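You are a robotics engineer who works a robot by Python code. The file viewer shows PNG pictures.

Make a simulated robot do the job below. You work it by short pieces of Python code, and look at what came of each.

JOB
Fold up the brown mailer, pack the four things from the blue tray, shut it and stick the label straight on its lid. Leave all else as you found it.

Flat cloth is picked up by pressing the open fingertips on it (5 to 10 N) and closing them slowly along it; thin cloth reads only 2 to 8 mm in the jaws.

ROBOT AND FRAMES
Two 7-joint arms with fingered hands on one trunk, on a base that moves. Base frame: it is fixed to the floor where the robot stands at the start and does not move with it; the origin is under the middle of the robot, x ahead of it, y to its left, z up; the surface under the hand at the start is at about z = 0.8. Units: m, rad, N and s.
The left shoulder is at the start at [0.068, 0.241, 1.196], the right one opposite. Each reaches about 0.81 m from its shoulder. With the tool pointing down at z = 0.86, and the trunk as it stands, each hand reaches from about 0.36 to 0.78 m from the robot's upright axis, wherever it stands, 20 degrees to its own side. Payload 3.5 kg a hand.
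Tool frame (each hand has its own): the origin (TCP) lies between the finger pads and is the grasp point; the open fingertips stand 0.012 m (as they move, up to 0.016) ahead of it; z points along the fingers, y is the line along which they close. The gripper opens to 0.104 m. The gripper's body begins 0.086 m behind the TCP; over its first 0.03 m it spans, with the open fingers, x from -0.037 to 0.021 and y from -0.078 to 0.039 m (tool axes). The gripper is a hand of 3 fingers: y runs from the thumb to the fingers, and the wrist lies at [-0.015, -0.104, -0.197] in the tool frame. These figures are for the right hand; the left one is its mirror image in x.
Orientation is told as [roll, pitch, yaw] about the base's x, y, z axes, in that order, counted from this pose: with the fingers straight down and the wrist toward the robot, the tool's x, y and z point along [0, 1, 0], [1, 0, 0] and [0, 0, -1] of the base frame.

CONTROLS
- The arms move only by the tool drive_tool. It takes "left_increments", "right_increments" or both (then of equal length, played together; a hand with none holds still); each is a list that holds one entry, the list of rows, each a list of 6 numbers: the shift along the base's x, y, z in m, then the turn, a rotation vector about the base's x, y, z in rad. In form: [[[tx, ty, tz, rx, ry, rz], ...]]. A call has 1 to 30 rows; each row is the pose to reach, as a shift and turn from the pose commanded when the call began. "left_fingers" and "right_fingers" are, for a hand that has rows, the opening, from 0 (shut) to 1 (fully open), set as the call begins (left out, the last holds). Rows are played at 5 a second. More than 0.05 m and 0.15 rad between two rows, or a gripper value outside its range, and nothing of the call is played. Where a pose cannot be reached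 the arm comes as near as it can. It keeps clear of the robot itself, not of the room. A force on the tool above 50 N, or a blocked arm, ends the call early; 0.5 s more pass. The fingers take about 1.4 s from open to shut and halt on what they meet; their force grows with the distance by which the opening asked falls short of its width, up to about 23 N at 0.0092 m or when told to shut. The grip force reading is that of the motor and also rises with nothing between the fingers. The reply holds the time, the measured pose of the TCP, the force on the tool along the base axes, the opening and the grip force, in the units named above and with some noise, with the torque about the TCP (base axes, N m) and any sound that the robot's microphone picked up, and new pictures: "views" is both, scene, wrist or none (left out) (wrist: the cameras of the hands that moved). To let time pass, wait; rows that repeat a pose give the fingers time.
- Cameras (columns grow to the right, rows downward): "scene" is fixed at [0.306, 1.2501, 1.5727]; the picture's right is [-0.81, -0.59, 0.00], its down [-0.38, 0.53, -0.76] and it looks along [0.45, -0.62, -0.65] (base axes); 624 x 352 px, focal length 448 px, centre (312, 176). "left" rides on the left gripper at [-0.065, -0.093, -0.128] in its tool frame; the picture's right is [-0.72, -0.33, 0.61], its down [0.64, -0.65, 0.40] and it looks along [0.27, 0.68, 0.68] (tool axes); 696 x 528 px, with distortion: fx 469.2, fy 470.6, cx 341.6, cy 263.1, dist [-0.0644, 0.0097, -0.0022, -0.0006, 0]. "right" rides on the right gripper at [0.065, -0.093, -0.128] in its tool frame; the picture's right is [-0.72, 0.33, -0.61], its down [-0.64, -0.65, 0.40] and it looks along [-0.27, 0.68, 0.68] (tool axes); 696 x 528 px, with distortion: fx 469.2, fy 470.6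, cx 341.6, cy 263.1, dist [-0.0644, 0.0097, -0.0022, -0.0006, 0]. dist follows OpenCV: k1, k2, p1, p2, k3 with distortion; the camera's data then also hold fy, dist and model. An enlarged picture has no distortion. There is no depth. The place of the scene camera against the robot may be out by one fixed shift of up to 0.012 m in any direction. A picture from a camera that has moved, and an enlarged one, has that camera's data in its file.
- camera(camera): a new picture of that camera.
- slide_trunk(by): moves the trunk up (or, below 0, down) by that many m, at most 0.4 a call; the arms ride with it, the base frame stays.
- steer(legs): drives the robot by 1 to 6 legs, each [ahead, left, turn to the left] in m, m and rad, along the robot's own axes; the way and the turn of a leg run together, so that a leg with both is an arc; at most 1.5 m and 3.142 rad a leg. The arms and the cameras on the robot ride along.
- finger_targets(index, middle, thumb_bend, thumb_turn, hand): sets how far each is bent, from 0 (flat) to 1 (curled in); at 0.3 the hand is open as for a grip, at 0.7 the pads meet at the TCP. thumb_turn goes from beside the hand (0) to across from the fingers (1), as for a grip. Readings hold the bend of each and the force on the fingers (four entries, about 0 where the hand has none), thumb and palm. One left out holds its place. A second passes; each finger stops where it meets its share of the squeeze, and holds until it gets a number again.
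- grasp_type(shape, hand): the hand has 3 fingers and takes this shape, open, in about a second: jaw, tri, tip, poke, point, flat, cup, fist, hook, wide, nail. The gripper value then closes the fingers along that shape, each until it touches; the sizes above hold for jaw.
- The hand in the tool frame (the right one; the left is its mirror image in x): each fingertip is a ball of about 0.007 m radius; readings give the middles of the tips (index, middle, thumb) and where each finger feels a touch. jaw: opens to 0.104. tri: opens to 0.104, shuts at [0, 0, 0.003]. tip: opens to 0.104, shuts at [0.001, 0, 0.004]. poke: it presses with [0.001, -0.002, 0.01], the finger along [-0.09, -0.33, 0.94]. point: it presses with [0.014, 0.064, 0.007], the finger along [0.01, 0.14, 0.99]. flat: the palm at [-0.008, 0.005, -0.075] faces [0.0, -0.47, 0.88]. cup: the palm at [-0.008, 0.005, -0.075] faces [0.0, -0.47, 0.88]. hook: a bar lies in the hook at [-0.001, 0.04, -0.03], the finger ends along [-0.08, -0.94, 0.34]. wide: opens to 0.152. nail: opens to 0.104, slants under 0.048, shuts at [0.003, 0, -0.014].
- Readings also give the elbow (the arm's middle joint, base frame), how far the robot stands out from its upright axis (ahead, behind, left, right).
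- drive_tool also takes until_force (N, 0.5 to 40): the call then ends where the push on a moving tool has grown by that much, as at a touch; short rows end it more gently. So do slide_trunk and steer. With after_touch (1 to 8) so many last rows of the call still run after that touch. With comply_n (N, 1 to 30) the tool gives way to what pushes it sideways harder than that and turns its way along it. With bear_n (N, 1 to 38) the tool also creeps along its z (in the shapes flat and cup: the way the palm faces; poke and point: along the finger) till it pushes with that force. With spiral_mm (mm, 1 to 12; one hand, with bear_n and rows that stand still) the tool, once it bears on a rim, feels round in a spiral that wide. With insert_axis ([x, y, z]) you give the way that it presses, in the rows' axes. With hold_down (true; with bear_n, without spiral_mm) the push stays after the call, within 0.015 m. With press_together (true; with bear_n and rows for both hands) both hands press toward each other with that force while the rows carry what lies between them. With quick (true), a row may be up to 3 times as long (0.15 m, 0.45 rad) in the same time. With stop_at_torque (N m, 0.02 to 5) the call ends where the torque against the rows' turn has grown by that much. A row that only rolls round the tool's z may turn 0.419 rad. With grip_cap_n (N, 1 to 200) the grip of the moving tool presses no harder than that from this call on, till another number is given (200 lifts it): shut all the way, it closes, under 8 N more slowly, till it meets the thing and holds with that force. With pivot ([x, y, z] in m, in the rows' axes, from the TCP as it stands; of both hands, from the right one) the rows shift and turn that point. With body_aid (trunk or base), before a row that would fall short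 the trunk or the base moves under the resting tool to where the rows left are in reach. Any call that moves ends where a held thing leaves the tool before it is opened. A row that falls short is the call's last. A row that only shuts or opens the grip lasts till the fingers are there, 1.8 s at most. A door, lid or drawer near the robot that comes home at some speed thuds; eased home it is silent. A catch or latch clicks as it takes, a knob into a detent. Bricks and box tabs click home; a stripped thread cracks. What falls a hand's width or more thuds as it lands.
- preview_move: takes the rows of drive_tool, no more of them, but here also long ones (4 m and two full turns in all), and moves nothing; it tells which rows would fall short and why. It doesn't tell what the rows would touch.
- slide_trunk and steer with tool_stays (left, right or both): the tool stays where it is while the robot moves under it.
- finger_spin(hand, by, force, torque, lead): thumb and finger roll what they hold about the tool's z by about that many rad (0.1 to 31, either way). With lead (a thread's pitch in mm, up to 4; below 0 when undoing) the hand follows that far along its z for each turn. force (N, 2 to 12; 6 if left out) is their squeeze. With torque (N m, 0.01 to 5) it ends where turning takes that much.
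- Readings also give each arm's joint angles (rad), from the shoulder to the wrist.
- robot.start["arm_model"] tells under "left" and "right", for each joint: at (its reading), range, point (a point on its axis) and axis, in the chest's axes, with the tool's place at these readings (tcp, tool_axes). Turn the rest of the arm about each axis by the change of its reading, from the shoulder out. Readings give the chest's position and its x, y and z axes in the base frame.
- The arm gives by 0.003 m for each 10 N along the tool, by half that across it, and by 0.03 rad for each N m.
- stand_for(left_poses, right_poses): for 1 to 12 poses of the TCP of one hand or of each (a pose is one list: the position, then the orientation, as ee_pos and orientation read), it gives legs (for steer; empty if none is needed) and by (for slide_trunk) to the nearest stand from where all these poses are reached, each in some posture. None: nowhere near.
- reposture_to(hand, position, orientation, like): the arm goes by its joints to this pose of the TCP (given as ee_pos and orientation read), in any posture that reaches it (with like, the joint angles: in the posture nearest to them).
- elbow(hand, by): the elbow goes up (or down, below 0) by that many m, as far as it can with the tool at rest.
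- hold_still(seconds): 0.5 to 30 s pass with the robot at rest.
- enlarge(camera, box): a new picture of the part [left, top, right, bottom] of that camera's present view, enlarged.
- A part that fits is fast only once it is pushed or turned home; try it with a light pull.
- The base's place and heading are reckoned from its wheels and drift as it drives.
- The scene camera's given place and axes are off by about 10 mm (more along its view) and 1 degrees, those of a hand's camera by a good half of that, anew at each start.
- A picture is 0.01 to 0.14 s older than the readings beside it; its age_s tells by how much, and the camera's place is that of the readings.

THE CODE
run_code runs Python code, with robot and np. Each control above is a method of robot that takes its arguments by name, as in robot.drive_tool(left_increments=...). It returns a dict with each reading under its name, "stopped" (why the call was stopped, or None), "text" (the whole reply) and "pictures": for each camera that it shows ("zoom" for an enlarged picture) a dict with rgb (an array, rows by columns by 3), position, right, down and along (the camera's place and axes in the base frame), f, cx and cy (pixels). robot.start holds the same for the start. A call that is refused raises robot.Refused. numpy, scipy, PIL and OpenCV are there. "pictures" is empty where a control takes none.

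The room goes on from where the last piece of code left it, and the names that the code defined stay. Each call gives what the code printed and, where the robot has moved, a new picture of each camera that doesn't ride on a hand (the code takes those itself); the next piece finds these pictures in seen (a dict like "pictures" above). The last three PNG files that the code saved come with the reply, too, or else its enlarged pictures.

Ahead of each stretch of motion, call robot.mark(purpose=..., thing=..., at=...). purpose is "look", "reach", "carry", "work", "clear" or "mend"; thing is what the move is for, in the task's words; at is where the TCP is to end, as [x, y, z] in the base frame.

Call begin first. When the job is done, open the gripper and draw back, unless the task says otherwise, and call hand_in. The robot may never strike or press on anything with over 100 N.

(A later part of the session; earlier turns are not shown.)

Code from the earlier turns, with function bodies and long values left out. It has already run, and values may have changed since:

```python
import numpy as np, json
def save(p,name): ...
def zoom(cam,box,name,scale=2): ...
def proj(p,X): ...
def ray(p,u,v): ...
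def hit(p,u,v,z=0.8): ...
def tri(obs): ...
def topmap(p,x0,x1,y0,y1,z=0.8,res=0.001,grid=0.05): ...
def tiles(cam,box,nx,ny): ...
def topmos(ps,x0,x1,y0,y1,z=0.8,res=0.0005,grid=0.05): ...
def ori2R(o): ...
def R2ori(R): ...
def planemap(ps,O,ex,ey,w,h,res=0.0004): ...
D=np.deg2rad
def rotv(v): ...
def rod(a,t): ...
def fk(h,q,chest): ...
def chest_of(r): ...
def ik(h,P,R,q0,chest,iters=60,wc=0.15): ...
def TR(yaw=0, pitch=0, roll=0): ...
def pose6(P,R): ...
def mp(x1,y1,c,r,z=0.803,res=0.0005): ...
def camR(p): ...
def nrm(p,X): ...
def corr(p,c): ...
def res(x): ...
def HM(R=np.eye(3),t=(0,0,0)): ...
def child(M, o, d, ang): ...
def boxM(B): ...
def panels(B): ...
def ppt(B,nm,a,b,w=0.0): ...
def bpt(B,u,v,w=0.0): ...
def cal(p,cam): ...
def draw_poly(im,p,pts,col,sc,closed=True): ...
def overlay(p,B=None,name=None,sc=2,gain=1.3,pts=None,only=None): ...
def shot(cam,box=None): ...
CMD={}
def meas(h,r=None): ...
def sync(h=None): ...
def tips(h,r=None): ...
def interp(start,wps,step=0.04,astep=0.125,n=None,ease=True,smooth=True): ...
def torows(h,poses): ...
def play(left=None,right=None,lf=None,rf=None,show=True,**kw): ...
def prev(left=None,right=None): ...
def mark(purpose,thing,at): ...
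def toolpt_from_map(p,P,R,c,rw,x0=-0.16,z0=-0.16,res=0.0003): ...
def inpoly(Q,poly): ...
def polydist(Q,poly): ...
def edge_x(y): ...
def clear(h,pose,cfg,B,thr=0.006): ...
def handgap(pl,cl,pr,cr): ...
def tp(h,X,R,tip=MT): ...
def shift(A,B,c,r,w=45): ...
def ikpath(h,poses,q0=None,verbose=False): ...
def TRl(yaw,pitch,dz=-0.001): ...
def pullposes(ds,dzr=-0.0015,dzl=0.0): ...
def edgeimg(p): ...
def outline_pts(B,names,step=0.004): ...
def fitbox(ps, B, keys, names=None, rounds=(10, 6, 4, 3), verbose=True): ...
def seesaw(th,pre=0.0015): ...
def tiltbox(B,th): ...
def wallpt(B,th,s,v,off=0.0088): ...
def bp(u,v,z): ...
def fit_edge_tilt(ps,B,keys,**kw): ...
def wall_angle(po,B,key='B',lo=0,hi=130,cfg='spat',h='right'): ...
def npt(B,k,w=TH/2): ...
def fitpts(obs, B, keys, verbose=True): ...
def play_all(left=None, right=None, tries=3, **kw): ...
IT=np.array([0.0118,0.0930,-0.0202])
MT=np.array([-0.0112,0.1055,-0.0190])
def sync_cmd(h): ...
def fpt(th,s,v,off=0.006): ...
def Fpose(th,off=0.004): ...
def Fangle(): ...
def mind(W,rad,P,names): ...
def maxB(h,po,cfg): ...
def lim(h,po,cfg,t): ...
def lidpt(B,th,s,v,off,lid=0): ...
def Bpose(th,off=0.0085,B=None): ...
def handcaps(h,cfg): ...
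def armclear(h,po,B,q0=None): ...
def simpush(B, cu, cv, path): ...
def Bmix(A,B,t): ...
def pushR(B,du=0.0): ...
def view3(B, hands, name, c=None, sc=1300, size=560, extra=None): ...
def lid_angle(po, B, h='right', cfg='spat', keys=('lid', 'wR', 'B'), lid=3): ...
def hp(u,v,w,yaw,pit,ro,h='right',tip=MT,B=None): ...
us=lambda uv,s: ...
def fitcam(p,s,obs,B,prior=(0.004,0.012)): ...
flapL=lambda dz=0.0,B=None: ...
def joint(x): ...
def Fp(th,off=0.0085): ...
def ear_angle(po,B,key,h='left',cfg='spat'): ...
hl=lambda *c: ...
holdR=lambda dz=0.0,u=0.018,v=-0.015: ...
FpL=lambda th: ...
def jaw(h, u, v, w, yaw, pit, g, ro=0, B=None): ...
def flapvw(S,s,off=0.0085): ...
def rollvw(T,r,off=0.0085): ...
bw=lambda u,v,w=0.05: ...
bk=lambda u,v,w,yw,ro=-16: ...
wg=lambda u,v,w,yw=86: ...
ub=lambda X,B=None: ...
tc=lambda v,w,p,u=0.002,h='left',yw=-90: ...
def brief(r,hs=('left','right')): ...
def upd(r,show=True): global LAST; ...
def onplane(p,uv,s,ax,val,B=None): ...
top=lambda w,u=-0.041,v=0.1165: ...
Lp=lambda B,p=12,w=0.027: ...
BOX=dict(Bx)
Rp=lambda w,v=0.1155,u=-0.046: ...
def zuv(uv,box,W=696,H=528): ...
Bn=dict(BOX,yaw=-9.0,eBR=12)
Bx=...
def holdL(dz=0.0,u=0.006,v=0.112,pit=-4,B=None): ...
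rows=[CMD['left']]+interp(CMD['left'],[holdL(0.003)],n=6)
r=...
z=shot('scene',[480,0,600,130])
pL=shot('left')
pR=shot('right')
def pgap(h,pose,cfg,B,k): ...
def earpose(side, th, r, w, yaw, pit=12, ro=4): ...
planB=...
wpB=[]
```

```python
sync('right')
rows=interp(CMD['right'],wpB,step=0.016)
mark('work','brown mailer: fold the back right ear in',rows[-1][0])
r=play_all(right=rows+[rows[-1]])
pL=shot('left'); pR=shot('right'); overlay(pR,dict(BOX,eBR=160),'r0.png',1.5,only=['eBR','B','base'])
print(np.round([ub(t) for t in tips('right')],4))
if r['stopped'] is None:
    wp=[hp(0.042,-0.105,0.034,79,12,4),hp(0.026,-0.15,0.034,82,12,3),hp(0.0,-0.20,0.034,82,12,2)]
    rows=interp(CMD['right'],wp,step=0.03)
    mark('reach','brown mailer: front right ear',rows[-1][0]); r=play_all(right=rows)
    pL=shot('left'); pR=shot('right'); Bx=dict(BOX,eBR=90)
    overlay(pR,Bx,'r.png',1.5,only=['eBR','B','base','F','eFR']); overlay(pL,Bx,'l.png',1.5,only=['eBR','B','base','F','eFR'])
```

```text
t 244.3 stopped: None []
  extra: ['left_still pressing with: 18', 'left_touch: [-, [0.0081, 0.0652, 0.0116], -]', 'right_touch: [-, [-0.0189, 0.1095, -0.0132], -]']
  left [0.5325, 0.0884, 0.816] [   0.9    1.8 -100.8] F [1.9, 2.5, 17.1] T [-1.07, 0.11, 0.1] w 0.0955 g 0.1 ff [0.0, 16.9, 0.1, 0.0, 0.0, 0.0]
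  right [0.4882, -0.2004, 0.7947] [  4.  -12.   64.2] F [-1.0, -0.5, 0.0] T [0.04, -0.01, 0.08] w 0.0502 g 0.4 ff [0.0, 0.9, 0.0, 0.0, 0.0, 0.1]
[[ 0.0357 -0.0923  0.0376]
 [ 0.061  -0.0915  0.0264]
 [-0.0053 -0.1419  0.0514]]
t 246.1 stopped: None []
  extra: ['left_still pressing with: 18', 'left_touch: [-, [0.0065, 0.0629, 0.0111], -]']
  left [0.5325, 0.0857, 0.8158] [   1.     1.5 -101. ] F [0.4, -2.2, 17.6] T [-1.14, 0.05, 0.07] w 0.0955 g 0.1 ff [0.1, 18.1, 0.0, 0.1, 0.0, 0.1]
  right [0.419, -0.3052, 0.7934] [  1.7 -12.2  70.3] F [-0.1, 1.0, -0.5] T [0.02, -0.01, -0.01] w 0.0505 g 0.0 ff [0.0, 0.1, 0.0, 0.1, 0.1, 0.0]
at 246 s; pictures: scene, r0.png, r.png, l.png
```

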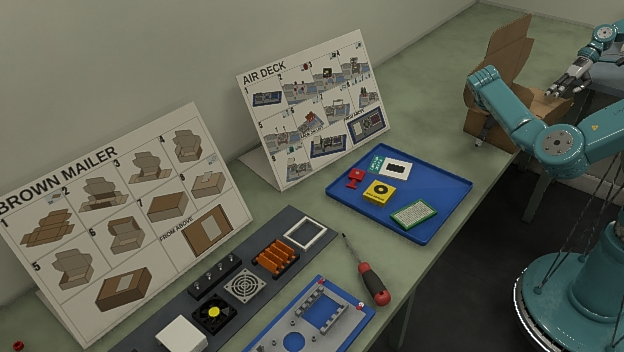

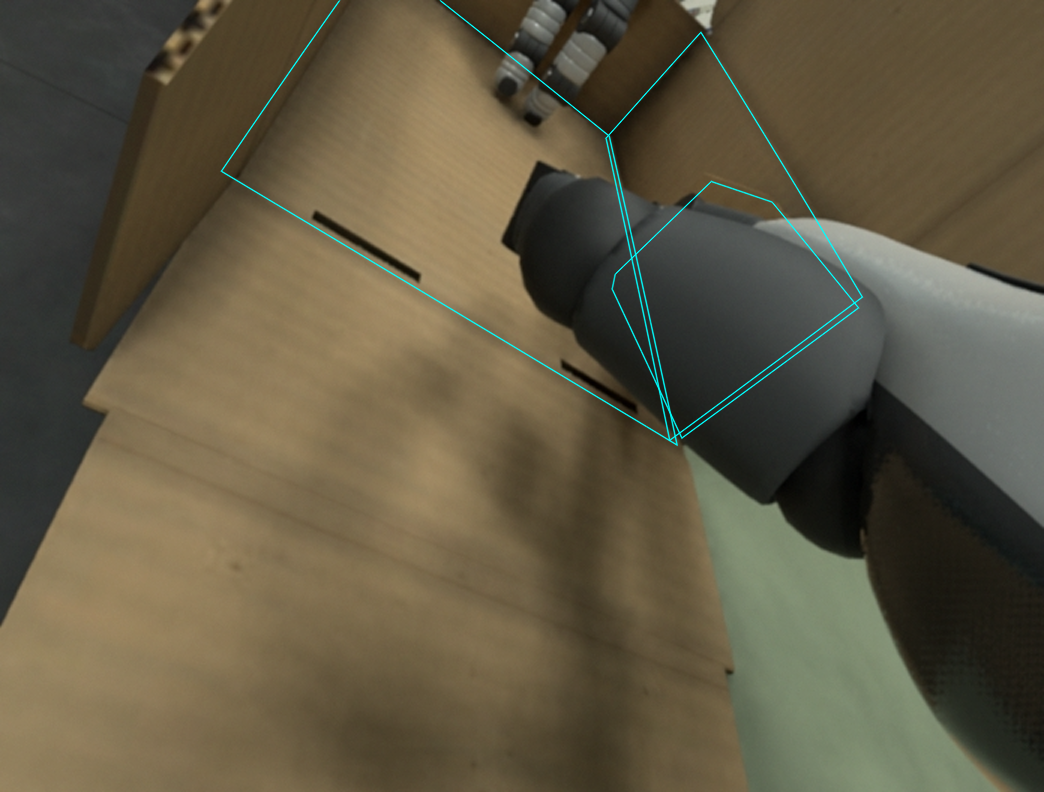

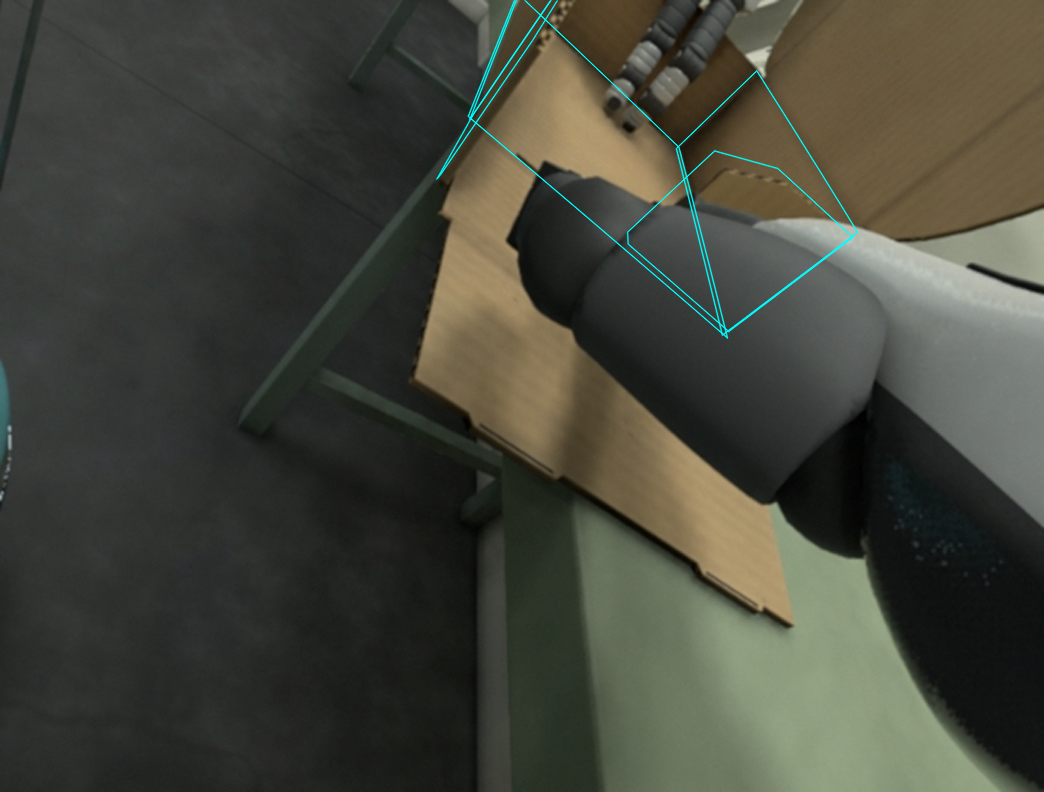

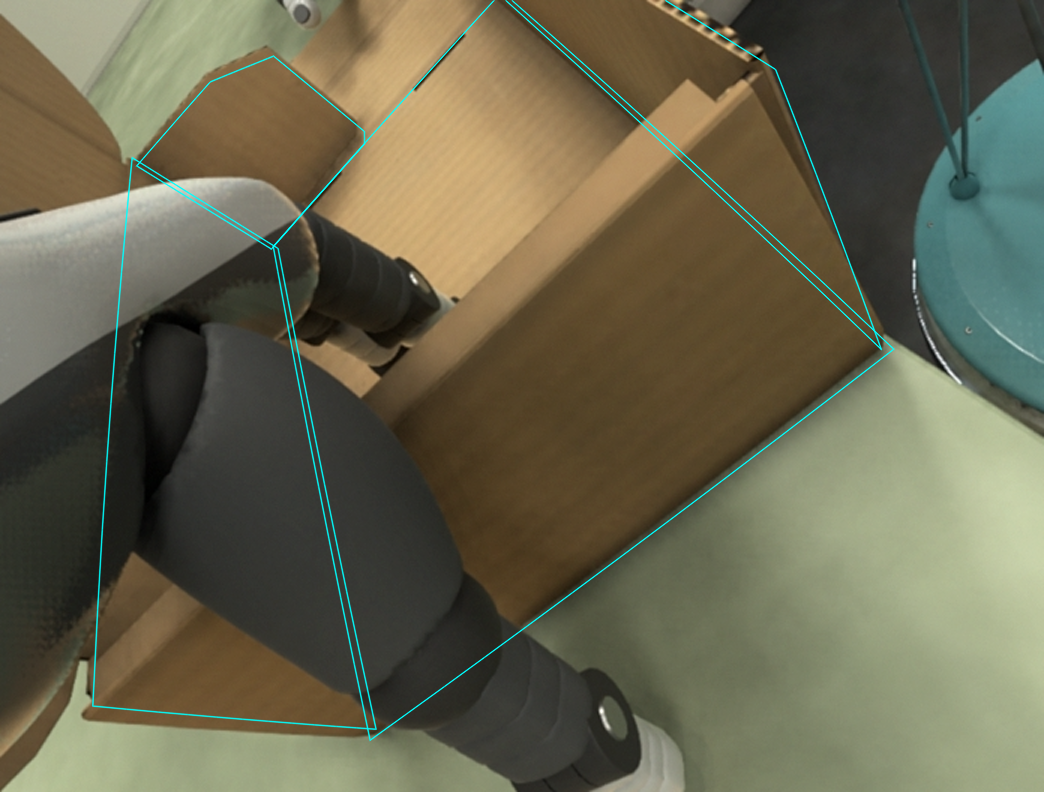

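```python
Bx=fitpts([(pR,1.5,{'iRb':(792,626),'iRf':(413,380),'sRf':(441,212),'eBR1':(723,171),'eBR2':(783,183),'BtL':(760,72)}),(pL,1.5,{'sFR':(440,61),'sLf':(750,82),'cFL':(885,345),'cBL':(368,733),'sLb':(84,714),'FtL':(760,55),'eBR1':(267,46),'eBR2':(205,77),'eBR3':(362,128)})],dict(BOX,eBR=85),['x','y','yaw','F','B','eBR'])
overlay(pR,Bx,'r.png',1.5)
z=shot('scene',[480,0,600,130]); overlay(z,Bx,'z.png',1.6)
```

```text
{'x': 0.5034, 'y': -0.0213, 'yaw': -11.1401, 'F': 84.9856, 'B': 90.6038, 'eBR': 81.243}
  res {'iRb': 1.1, 'iRf': 1.0, 'sRf': 1.7, 'eBR1': 2.3, 'eBR2': 0.9, 'BtL': 2.6, 'sFR': 1.6, 'sLf': 1.2, 'cFL': 2.2, 'cBL': 0.7, 'sLb': 0.7, 'FtL': 0.7, 'eBR3': 3.5}
at 248 s; pictures: r.png, z.png
```

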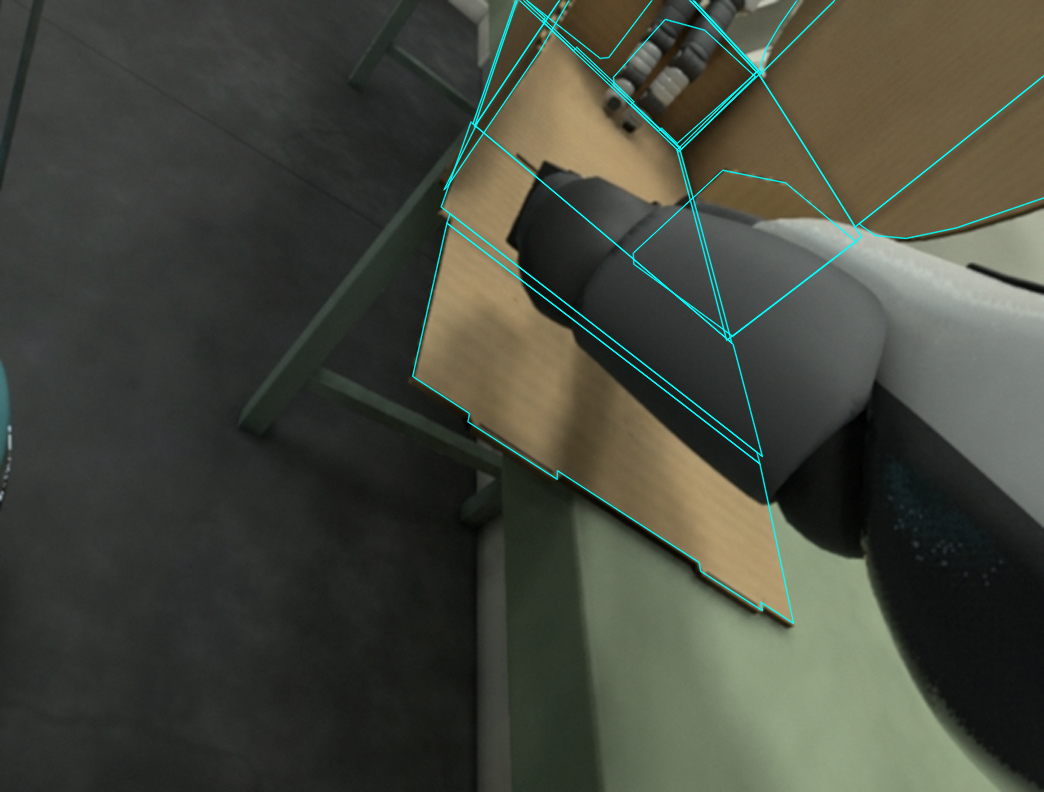

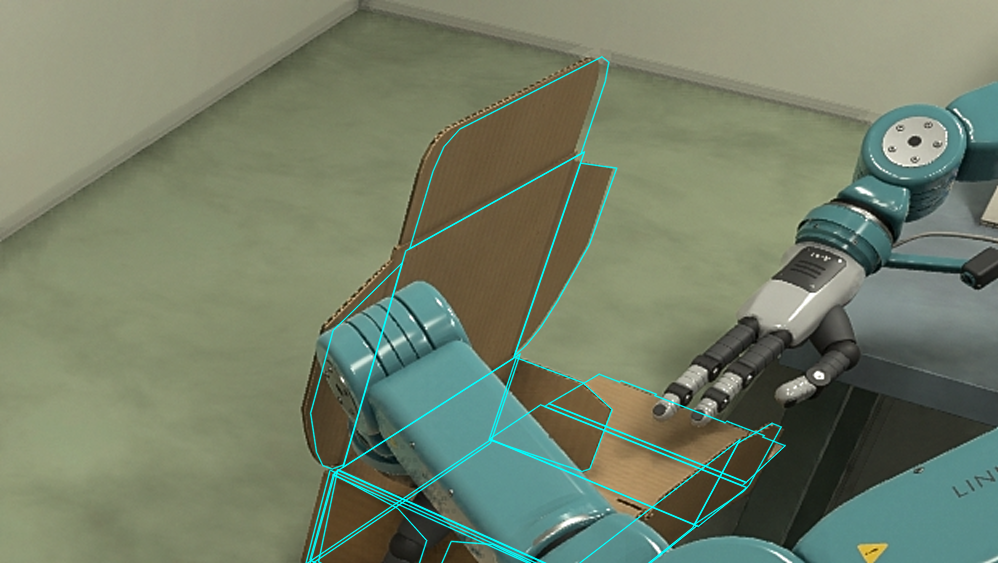

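```python
BOX.update(Bx); BOX['lid']=-1
planFe=[(10,0.042,82),(30,0.043,84),(50,0.044,86),(70,0.044,88),(90,0.044,91),(110,0.043,95),(128,0.042,99),(143,0.041,102),(157,0.040,104)]
wpFe=[]
for th,r_,yw in planFe:
    po,n_,B=earpose(-1,th,r_,0.036,yw,12,0); wpFe.append(po)
    print(th,n_,np.round(ub(po[0]+po[1]@MT),4),np.round(ub(po[0]+po[1]@IT),4),clear('right',po,'spat',B,0.008))
wp1=[hp(-0.05,-0.214,0.034,81,12,1),hp(-0.100,-0.211,0.034,80,12,0),hp(-0.108,-0.185,0.035,80,12,0),hp(-0.103,-0.16,0.036,81,12,0)]
rows1=interp(CMD['right'],wp1,step=0.03); rows2=interp(wp1[-1],wpFe,step=0.016)
print([clear('right',po,'spat',BOX,0.008) for po in rows1]); print(ikpath('right',rows1+rows2)); prev(right=rows1+rows2)
```

```text
10 middle2 [-0.0857 -0.1618  0.0367] [-0.1103 -0.1709  0.0353] ['eFR/middle2- 1']
30 middle2 [-0.0689 -0.165   0.0367] [-0.093  -0.175   0.0353] ['eFR/middle2- 1']
50 middle2 [-0.0505 -0.1609  0.0367] [-0.0743 -0.1717  0.0353] ['eFR/middle2- 1']
70 middle2 [-0.0353 -0.1483  0.0367] [-0.0587 -0.16    0.0353] ['eFR/middle2- 1']
90 middle2 [-0.0263 -0.1309  0.0367] [-0.049  -0.1437  0.0353] ['eFR/middle2- 1']
110 middle2 [-0.0261 -0.1106  0.0367] [-0.0479 -0.1251  0.0353] ['eFR/middle2- 1']
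128 middle2 [-0.0326 -0.0941  0.0367] [-0.0534 -0.11    0.0353] ['eFR/middle2- 1']
143 index2 [-0.0382 -0.0862  0.0367] [-0.0582 -0.1032  0.0353] ['eFR/index2- 1']
157 index2 [-0.044  -0.0804  0.0367] [-0.0633 -0.0981  0.0353] ['eFR/index2- 1']
[[], [], [], [], [], []]
('err 0.0002 margin 0.20 elbow z 1.014', array([ 0.51,  0.91, -0.8 ,  1.85,  1.67, -1.02, -1.18]))
every row is in reach
right fingertips at the last pose, as now bent (base frame): [[0.424, -0.103, 0.84], [0.445, -0.092, 0.838], [0.398, -0.163, 0.852]]
at 250 s; pictures: scene
```

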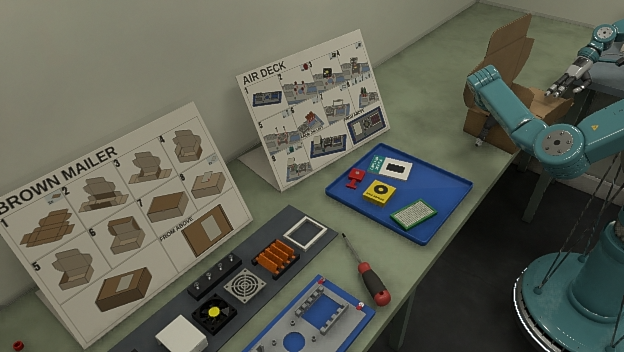

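```python
mark('reach','brown mailer: front right ear',rows1[-1][0]); r=play_all(right=rows1,show=False)
assert r['stopped'] is None
mark('work','brown mailer: fold the front right ear in',rows2[-1][0]); r=play_all(right=rows2+[rows2[-1]])
pR=shot('right'); overlay(pR,dict(BOX,eFR=155),'r0.png',1.2,only=['eBR','B','base','F','eFR'])
assert r['stopped'] is None
wp=[hp(-0.032,-0.105,0.036,99,12,0),hp(-0.032,-0.16,0.036,92,14,0),hp(-0.062,-0.232,0.034,85,18,0),hp(-0.098,-0.26,0.020,81,22,0)]
rows=interp(CMD['right'],wp,step=0.032)
print([clear('right',po,'spat',dict(BOX,eFR=80),0.004) for po in rows])
mark('reach','brown mailer: right side wall',rows[-1][0]); r=play_all(right=rows)
pL=shot('left'); pR=shot('right'); Bx=dict(BOX,eFR=82); z=shot('scene',[480,0,600,130]); overlay(z,Bx,'z.png',1.6)
overlay(pR,Bx,'r.png',1.5); overlay(pL,Bx,'l.png',1.5,only=['eBR','B','base','F','eFR'])
```

```text
t 255.4 stopped: None []
  extra: ['left_still pressing with: 18', 'left_touch: [-, [0.0081, 0.0619, 0.0119], -]', 'right_touch: [[0.0185, 0.1055, -0.0267], -, -]']
  left [0.532, 0.0861, 0.8164] [   0.9    1.5 -101.1] F [0.3, -2.9, 17.7] T [-1.13, 0.04, 0.06] w 0.095 g 0.1 ff [0.0, 17.3, 0.0, 0.0, 0.0, 0.0]
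  right [0.4389, -0.1901, 0.797] [ -0.1 -12.3  92.7] F [2.0, -0.1, -0.8] T [-0.03, 0.06, -0.13] w 0.0513 g 0.6 ff [1.3, 0.0, 0.0, 0.0, 0.0, 0.1]
[['eFR/middle1+ -8'], ['eFR/middle2- -7'], [], [], [], [], [], []]
t 258.4 stopped: None []
  extra: ['left_still pressing with: 18', 'left_touch: [-, [0.0072, 0.0618, 0.0118], -]']
  left [0.5321, 0.0861, 0.8165] [   0.9    1.5 -101.1] F [0.1, -3.8, 18.0] T [-1.13, 0.05, 0.03] w 0.0953 g 0.0 ff [0.0, 17.6, 0.0, 0.0, 0.1, 0.1]
  right [0.3167, -0.339, 0.7629] [  0.2 -22.   69.7] F [-0.3, 0.4, 0.9] T [-0.03, 0.0, 0.03] w 0.0506 g 0.0 ff [0.0, 0.1, 0.0, 0.0, 0.1, 0.0]
at 259 s; pictures: scene, z.png, r.png, l.png
```

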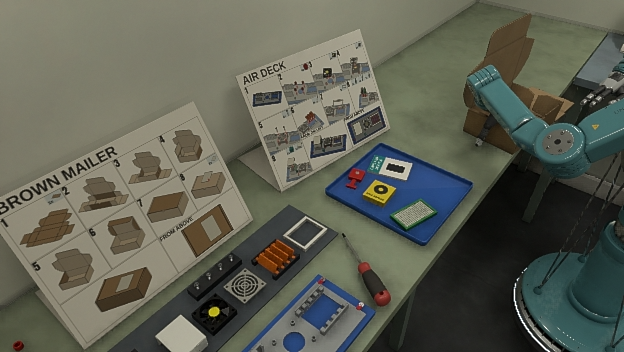

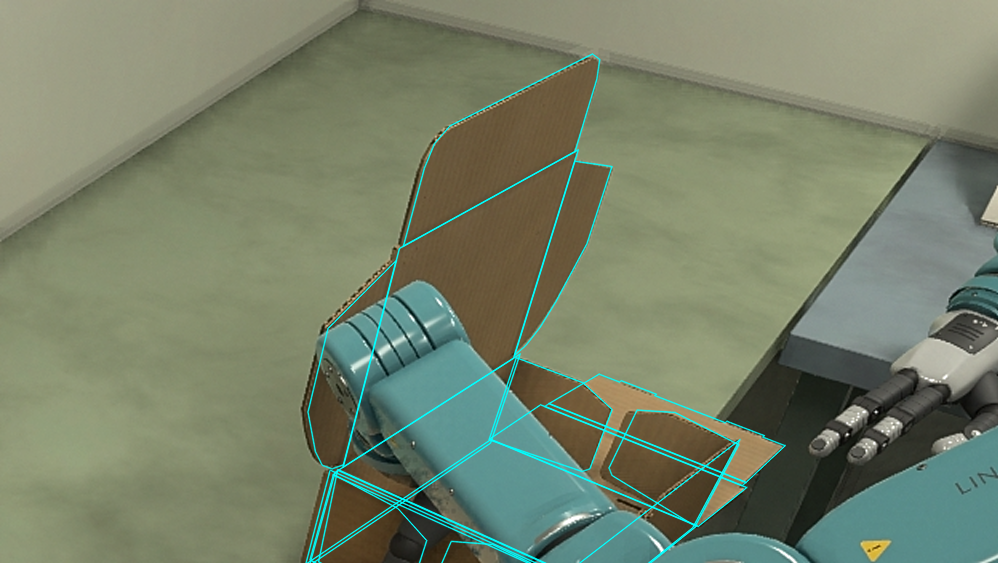

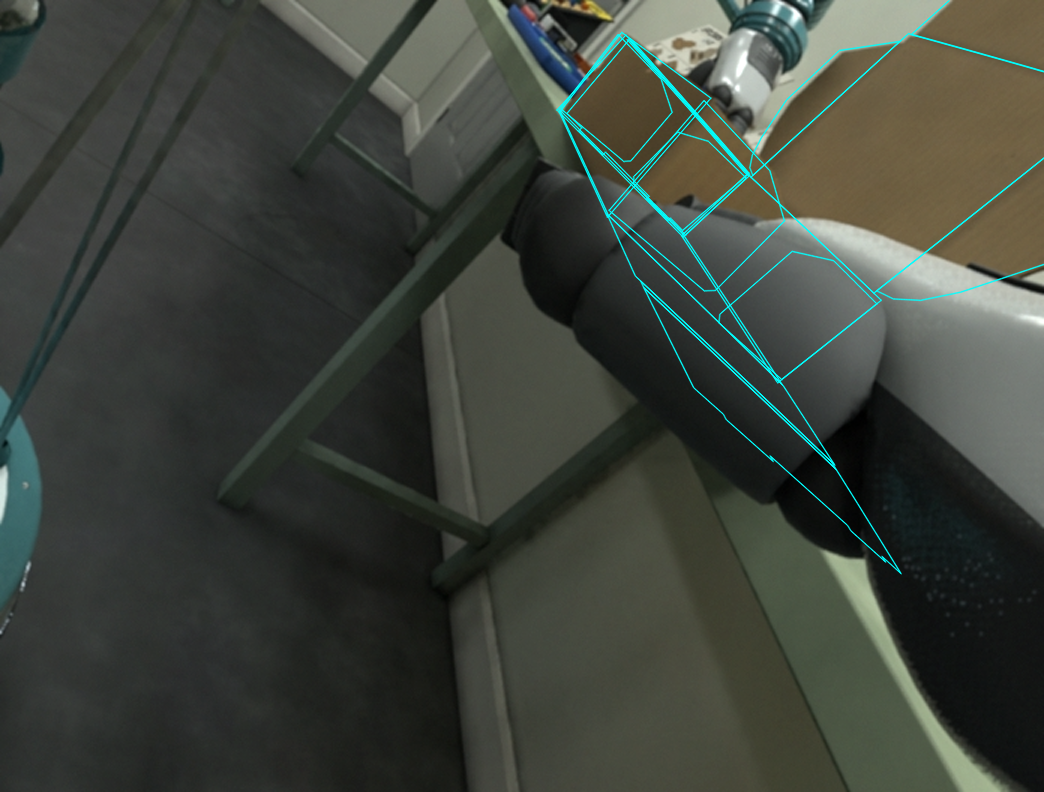

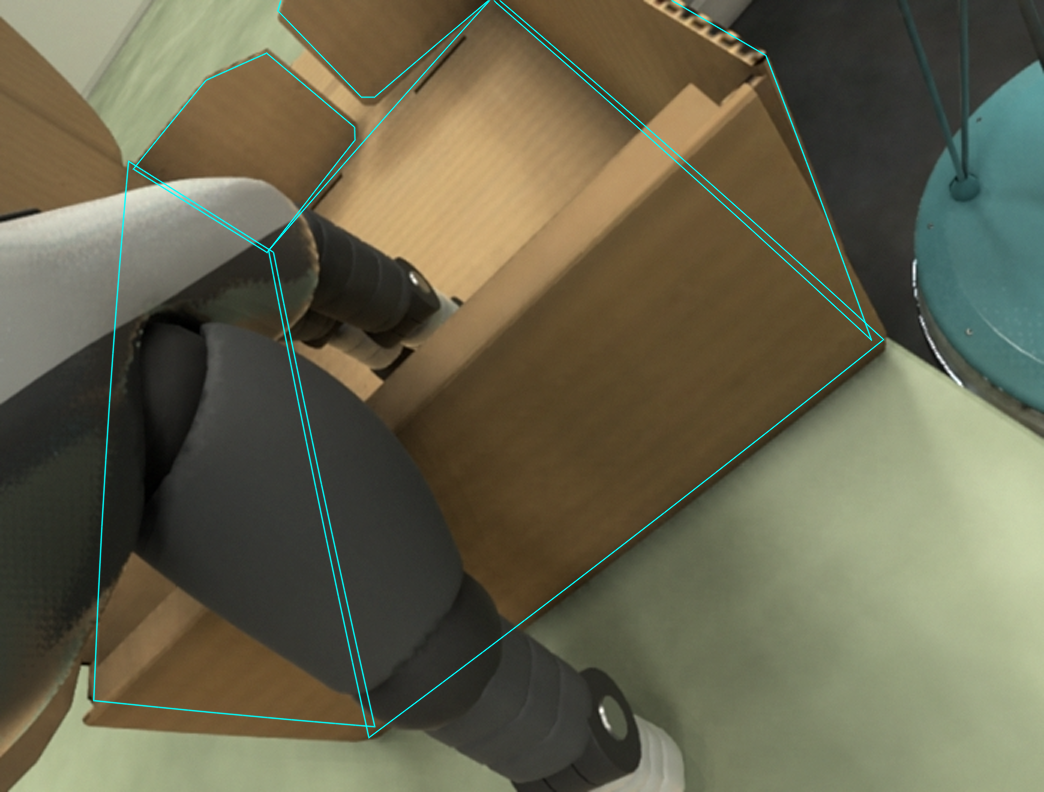

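```python
BOX.update(eFR=81)
fvw=lambda S,s,off=0.0085:(lambda a:(-a[0],a[1]))(flapvw(S,s,off))
rvw=lambda T,r,off=0.0095:(lambda a:(-a[0],a[1]))(rollvw(T,r,off))
planS=[(-2,-0.055,81),(8,-0.055,81),(20,-0.052,82),(35,-0.044,83),(50,-0.03,85),(65,-0.015,87),(78,-0.003,88),(85,0.0,89)]
wpS=[hp(u,*fvw(S,0.133),yw,22+S/40,0) for S,u,yw in planS]
wpX=[hp(-0.098,-0.26,-0.022,81,22,0),hp(-0.056,-0.257,-0.028,81,22,0)]
rowsX=interp(CMD['right'],wpX,step=0.03)
print([clear('right',po,'spat',BOX,0.006) for po in rowsX])
for (S,u,yw),po in zip(planS,wpS): print(S,clear('right',po,'spat',dict(BOX,sR=S,eFR=90,eBR=90),0.006))
def pp_gap(B,a,b):
    P=panels(B); Ma,pa=P[a]; Mb,pb=P[b]; pa=np.array(pa,float); E=np.vstack([pa[i]+(pa[(i+1)%len(pa)]-pa[i])*np.linspace(0,1,25)[:,None] for i in range(len(pa))])
    W=np.c_[E,np.zeros(len(E))]@Ma[:3,:3].T+Ma[:3,3]; return round(float(polydist((W-Mb[:3,3])@Mb[:3,:3],pb).min())*1000,1)
print([(S,pp_gap(dict(BOX,sR=S),'iR','wR'),pp_gap(dict(BOX,sR=S),'sR','wR')) for S in (55,65,75,85,90)])
prev(right=rowsX+interp(wpX[-1],wpS,step=0.024))
```

```text
[[], [], [], []]
-2 ['iR/middle1+ -7']
8 ['iR/middle1- -7']
20 ['iR/middle1- -2']
35 ['iR/middle2- -1']
50 ['iR/middle2- -1']
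65 ['iR/middle2- -1']
78 ['iR/middle2- -0']
85 ['iR/middle2- -0']
[(55, 34.1, 37.1), (65, 11.6, 24.7), (75, 1.4, 14.4), (85, 0.4, 5.6), (90, 0.3, 3.6)]
every row is in reach
right fingertips at the last pose, as now bent (base frame): [[0.451, -0.168, 0.934], [0.476, -0.162, 0.933], [0.411, -0.219, 0.933]]
at 261 s; pictures: scene
```

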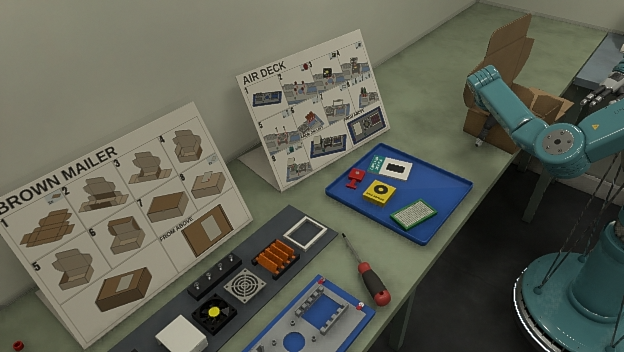

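```python
mark('reach','brown mailer: right side wall',rowsX[-1][0]); r=play_all(right=rowsX,show=False)
assert r['stopped'] is None
mark('work','brown mailer: raise the right side wall',wpS[-1][0])
r=play_all(right=interp(CMD['right'],wpS[:5],step=0.024))
pL=shot('left'); pR=shot('right'); Bx=dict(BOX,eFR=86,eBR=86,sR=50); z=shot('scene',[480,0,600,130]); overlay(z,Bx,'z.png',1.6)
overlay(pR,Bx,'r.png',1.5); overlay(pL,Bx,'l.png',1.5,only=['eBR','B','base','F','eFR','sR','iR'])
```

```text
t 264.1 stopped: None []
  extra: ['left_still pressing with: 18', 'left_touch: [-, [0.0072, 0.0626, 0.0113], -]', 'right_touch: [-, [-0.0079, 0.1182, -0.0248], -]']
  left [0.5321, 0.0863, 0.8166] [   1.     1.7 -101. ] F [0.5, -2.6, 16.4] T [-1.07, 0.07, 0.02] w 0.0953 g 0.1 ff [0.0, 16.9, 0.0, 0.0, 0.1, 0.1]
  right [0.3969, -0.3085, 0.8378] [ -0.2 -23.2  74. ] F [-0.3, -0.4, -2.0] T [-0.01, 0.02, 0.03] w 0.051 g 0.5 ff [0.0, 0.9, 0.0, 0.1, 0.0, 0.1]
at 264 s; pictures: scene, z.png, r.png, l.png
```

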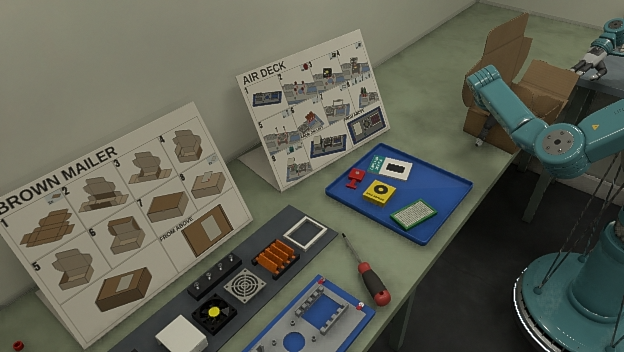

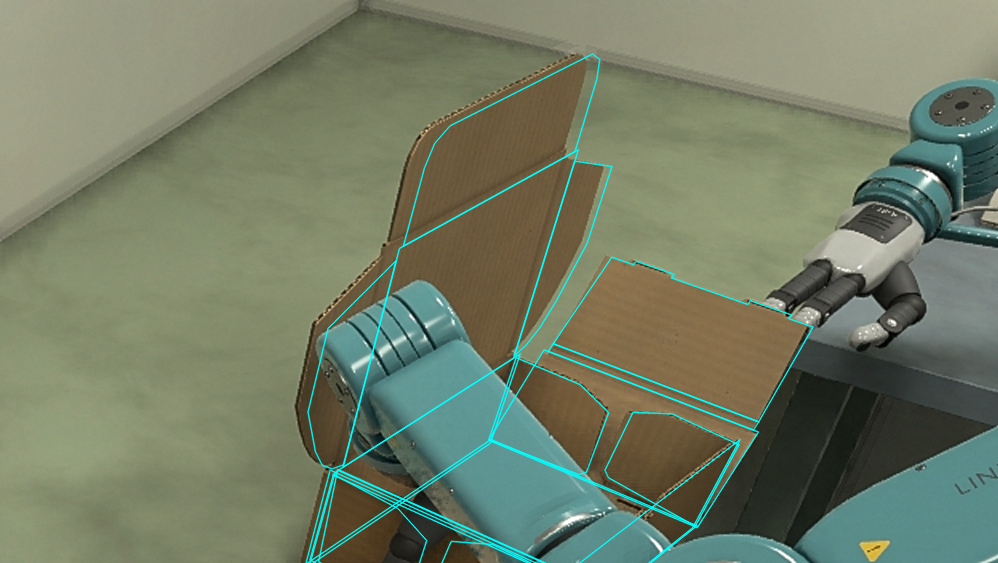

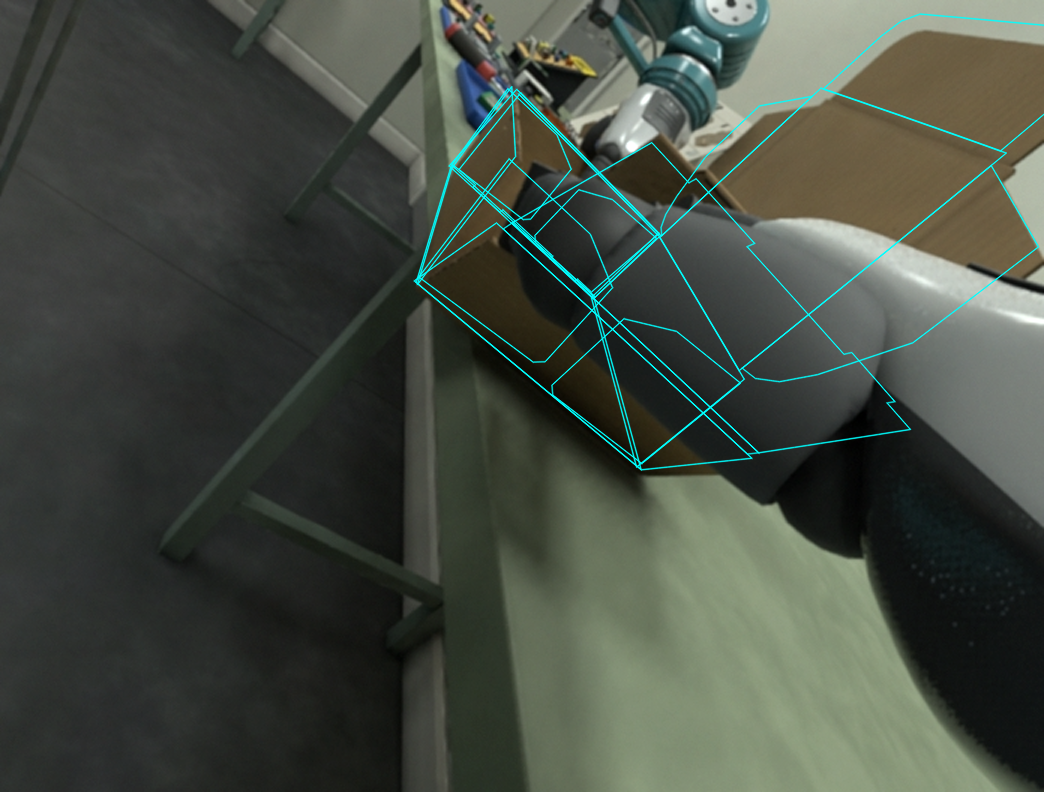

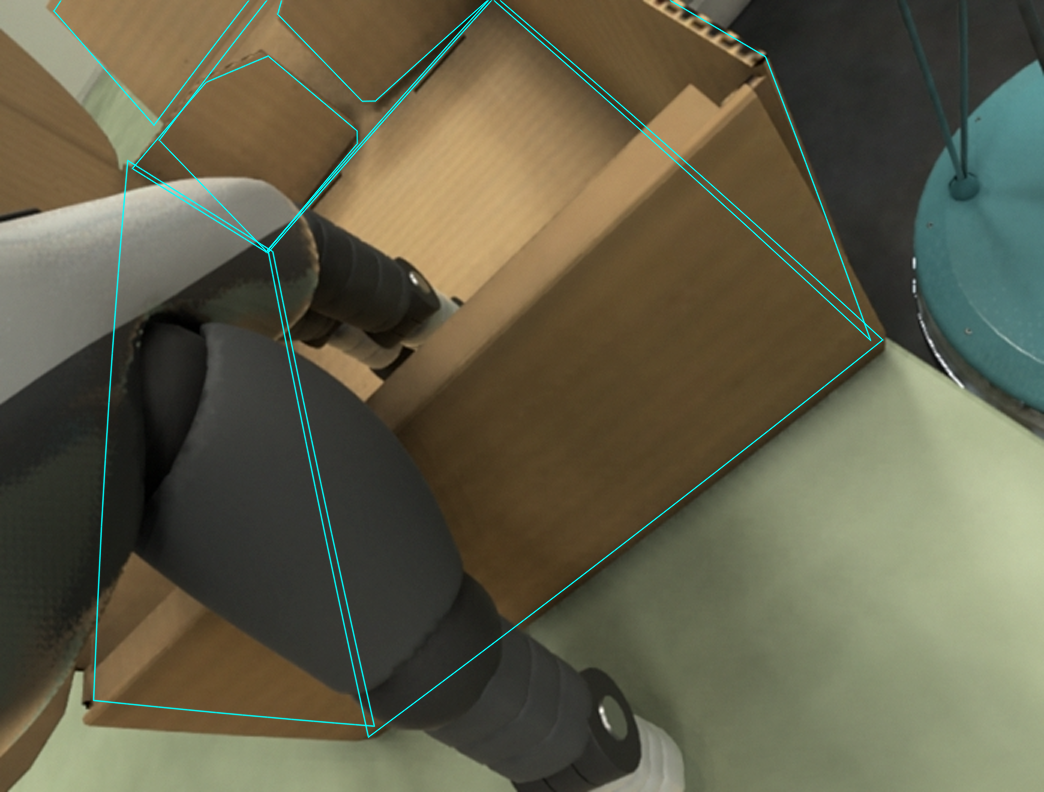

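```python
BOX.update(B=87.5,eFR=90,eBR=90)
G=0.55
r=play_all(right=interp(CMD['right'],wpS[5:],step=0.024),show=False)
assert r['stopped'] is None
st=jaw('right',0,*fvw(84,0.142),90,35,G)
sw=interp(CMD['right'],[st],n=20,ease=False)
rows=[sw[i] for i in (0,2,6,11,16,19)]
wpT=[jaw('right',0,*rvw(T,r_),90,p,G) for T,r_,p in ((0,0.066,35),(15,0.065,33),(30,0.062,31),(45,0.058,28),(60,0.056,25),(75,0.055,21),(88,0.054,17))]
print(ikpath('right',rows+wpT)); print([clear('right',po,G,dict(BOX,sR=90,iR=T),0.008) for po,T in zip(wpT,(0,15,30,45,60,75,88))],[handgap(meas('left'),1.0,po,G)[0] for po in wpT])
mark('work','brown mailer: roll the right inner wall over the ears',wpT[-1][0])
r=play_all(right=rows,rf=G)
print(np.round([ub(t) for t in tips('right')],4),r['right_bend'])
pL=shot('left'); pR=shot('right'); Bx=dict(BOX,sR=85); z=shot('scene',[480,0,600,130]); overlay(z,Bx,'z.png',1.6)
overlay(pR,Bx,'r.png',1.3); overlay(pL,Bx,'l.png',1.3,only=['eBR','B','base','F','eFR','sR','iR'])
```

```text
('err 0.0000 margin 0.48 elbow z 1.002', array([ 0.6 ,  0.77, -0.72,  2.02,  1.42, -0.98, -0.65]))
[['iR/middle2- 1'], ['iR/middle2- -0'], ['iR/middle2- -1'], ['iR/middle2- -2'], ['iR/middle2- -2'], ['sR/thumb2- 6', 'tR/thumb2- 6', 'iR/middle2- -3'], ['sR/thumb2- 4', 'tR/thumb2- 6', 'iR/middle2- -3']] [np.float64(0.186), np.float64(0.17), np.float64(0.153), np.float64(0.137), np.float64(0.123), np.float64(0.111), np.float64(0.104)]
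t 270.5 stopped: None []
  extra: ['left_still pressing with: 18', 'left_touch: [-, [0.0073, 0.0621, 0.0111], -]', 'right_touch: [-, [-0.0107, 0.0527, -0.0018], -]']
  left [0.5312, 0.086, 0.8159] [   1.1    1.5 -100.9] F [1.0, -1.9, 18.2] T [-1.12, 0.07, 0.06] w 0.0953 g 0.0 ff [0.1, 18.2, 0.0, 0.0, 0.0, 0.1]
  right [0.4668, -0.194, 0.9219] [ -0.1 -35.1  78.8] F [0.2, -0.8, -0.4] T [0.04, -0.03, -0.03] w 0.058 g 0.0 ff [0.0, 0.8, 0.0, 0.1, 0.1, 0.0]
[[-0.0085 -0.1446  0.1383]
 [ 0.0084 -0.1449  0.1387]
 [-0.0022 -0.2043  0.0974]] [0.48, 0.47, 0.47, 1.0]
at 271 s; pictures: scene, z.png, r.png, l.png
```

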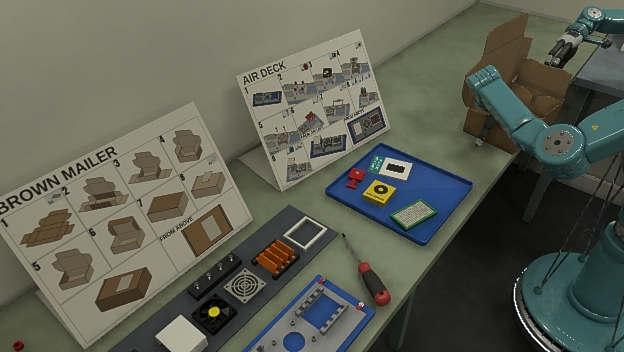

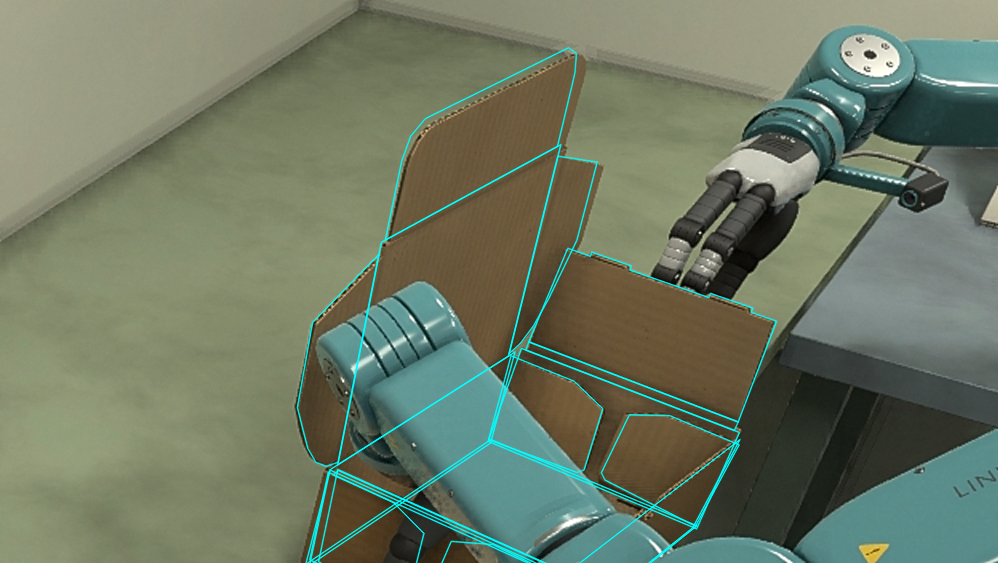

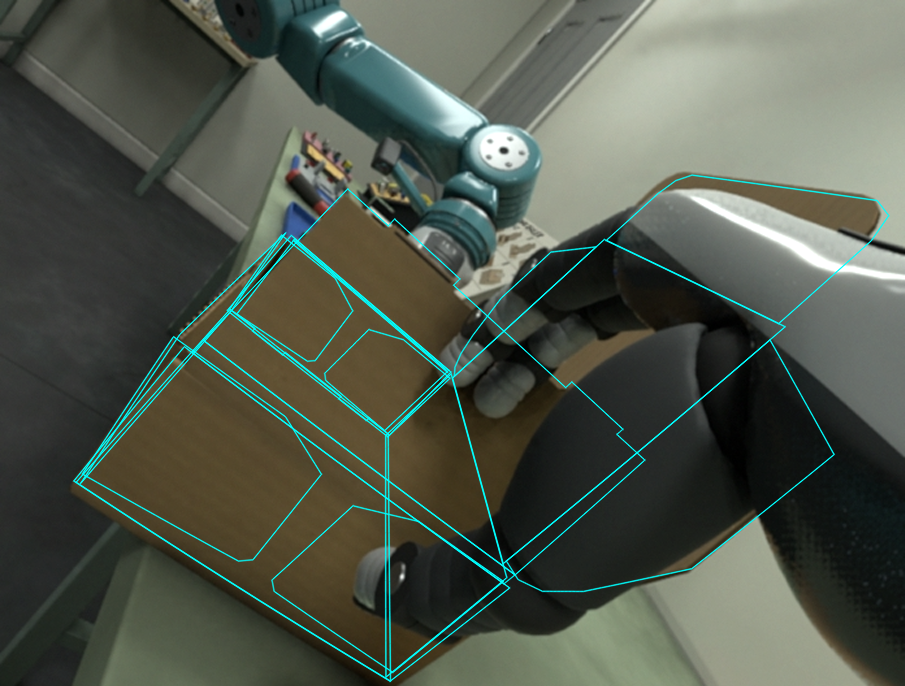

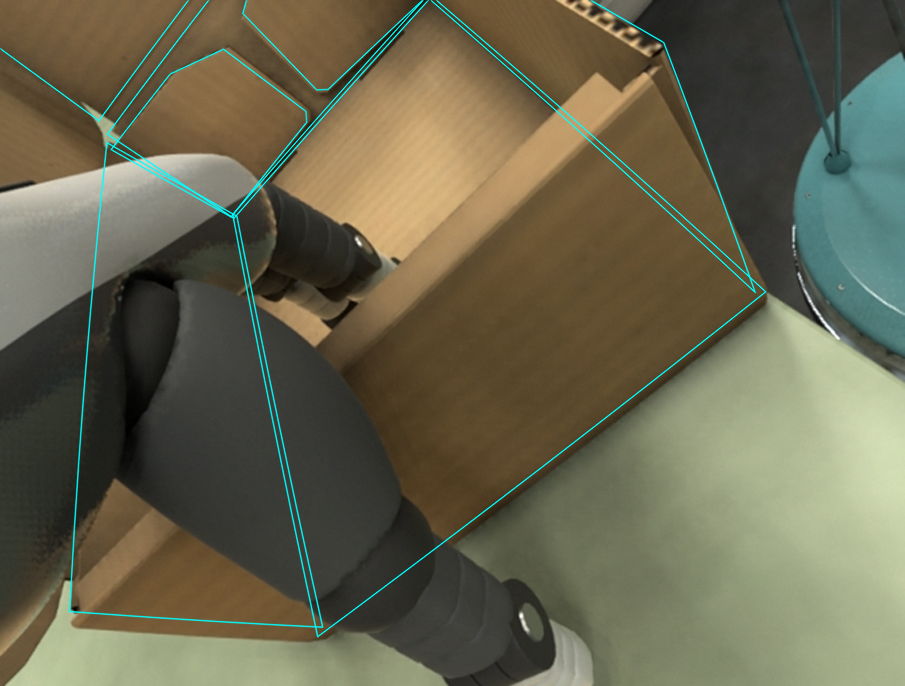

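```python
r=play_all(right=interp(CMD['right'],wpT,step=0.016))
print(np.round([ub(t) for t in tips('right')],4))
pL=shot('left'); pR=shot('right'); Bx=dict(BOX,sR=90,iR=88); z=shot('scene',[480,0,600,130]); overlay(z,Bx,'z.png',1.6)
overlay(pR,None,'r.png',1.5,gain=1.6); overlay(pL,Bx,'l.png',1.3,only=['eBR','B','base','F','eFR','sR','iR'])
```

```text
t 274.7 stopped: None []
  extra: ['left_still pressing with: 18', 'left_touch: [-, [0.007, 0.0622, 0.0107], -]', 'right_touch: [-, [-0.0096, 0.0339, 0.0122], -]']
  left [0.5311, 0.0861, 0.8158] [   1.1    1.5 -100.9] F [1.7, -1.9, 18.8] T [-1.17, 0.05, 0.04] w 0.0952 g 0.0 ff [0.1, 18.2, 0.1, 0.0, 0.0, 0.0]
  right [0.4818, -0.1211, 0.8814] [  0.1 -17.5  78.8] F [-0.4, -1.3, 1.9] T [0.07, -0.03, -0.04] w 0.0572 g 0.1 ff [0.0, 2.1, 0.1, 0.1, 0.0, 0.0]
[[-0.0079 -0.0664  0.0873]
 [ 0.0087 -0.0675  0.087 ]
 [-0.0016 -0.1357  0.0664]]
at 275 s; pictures: scene, z.png, r.png, l.png
```

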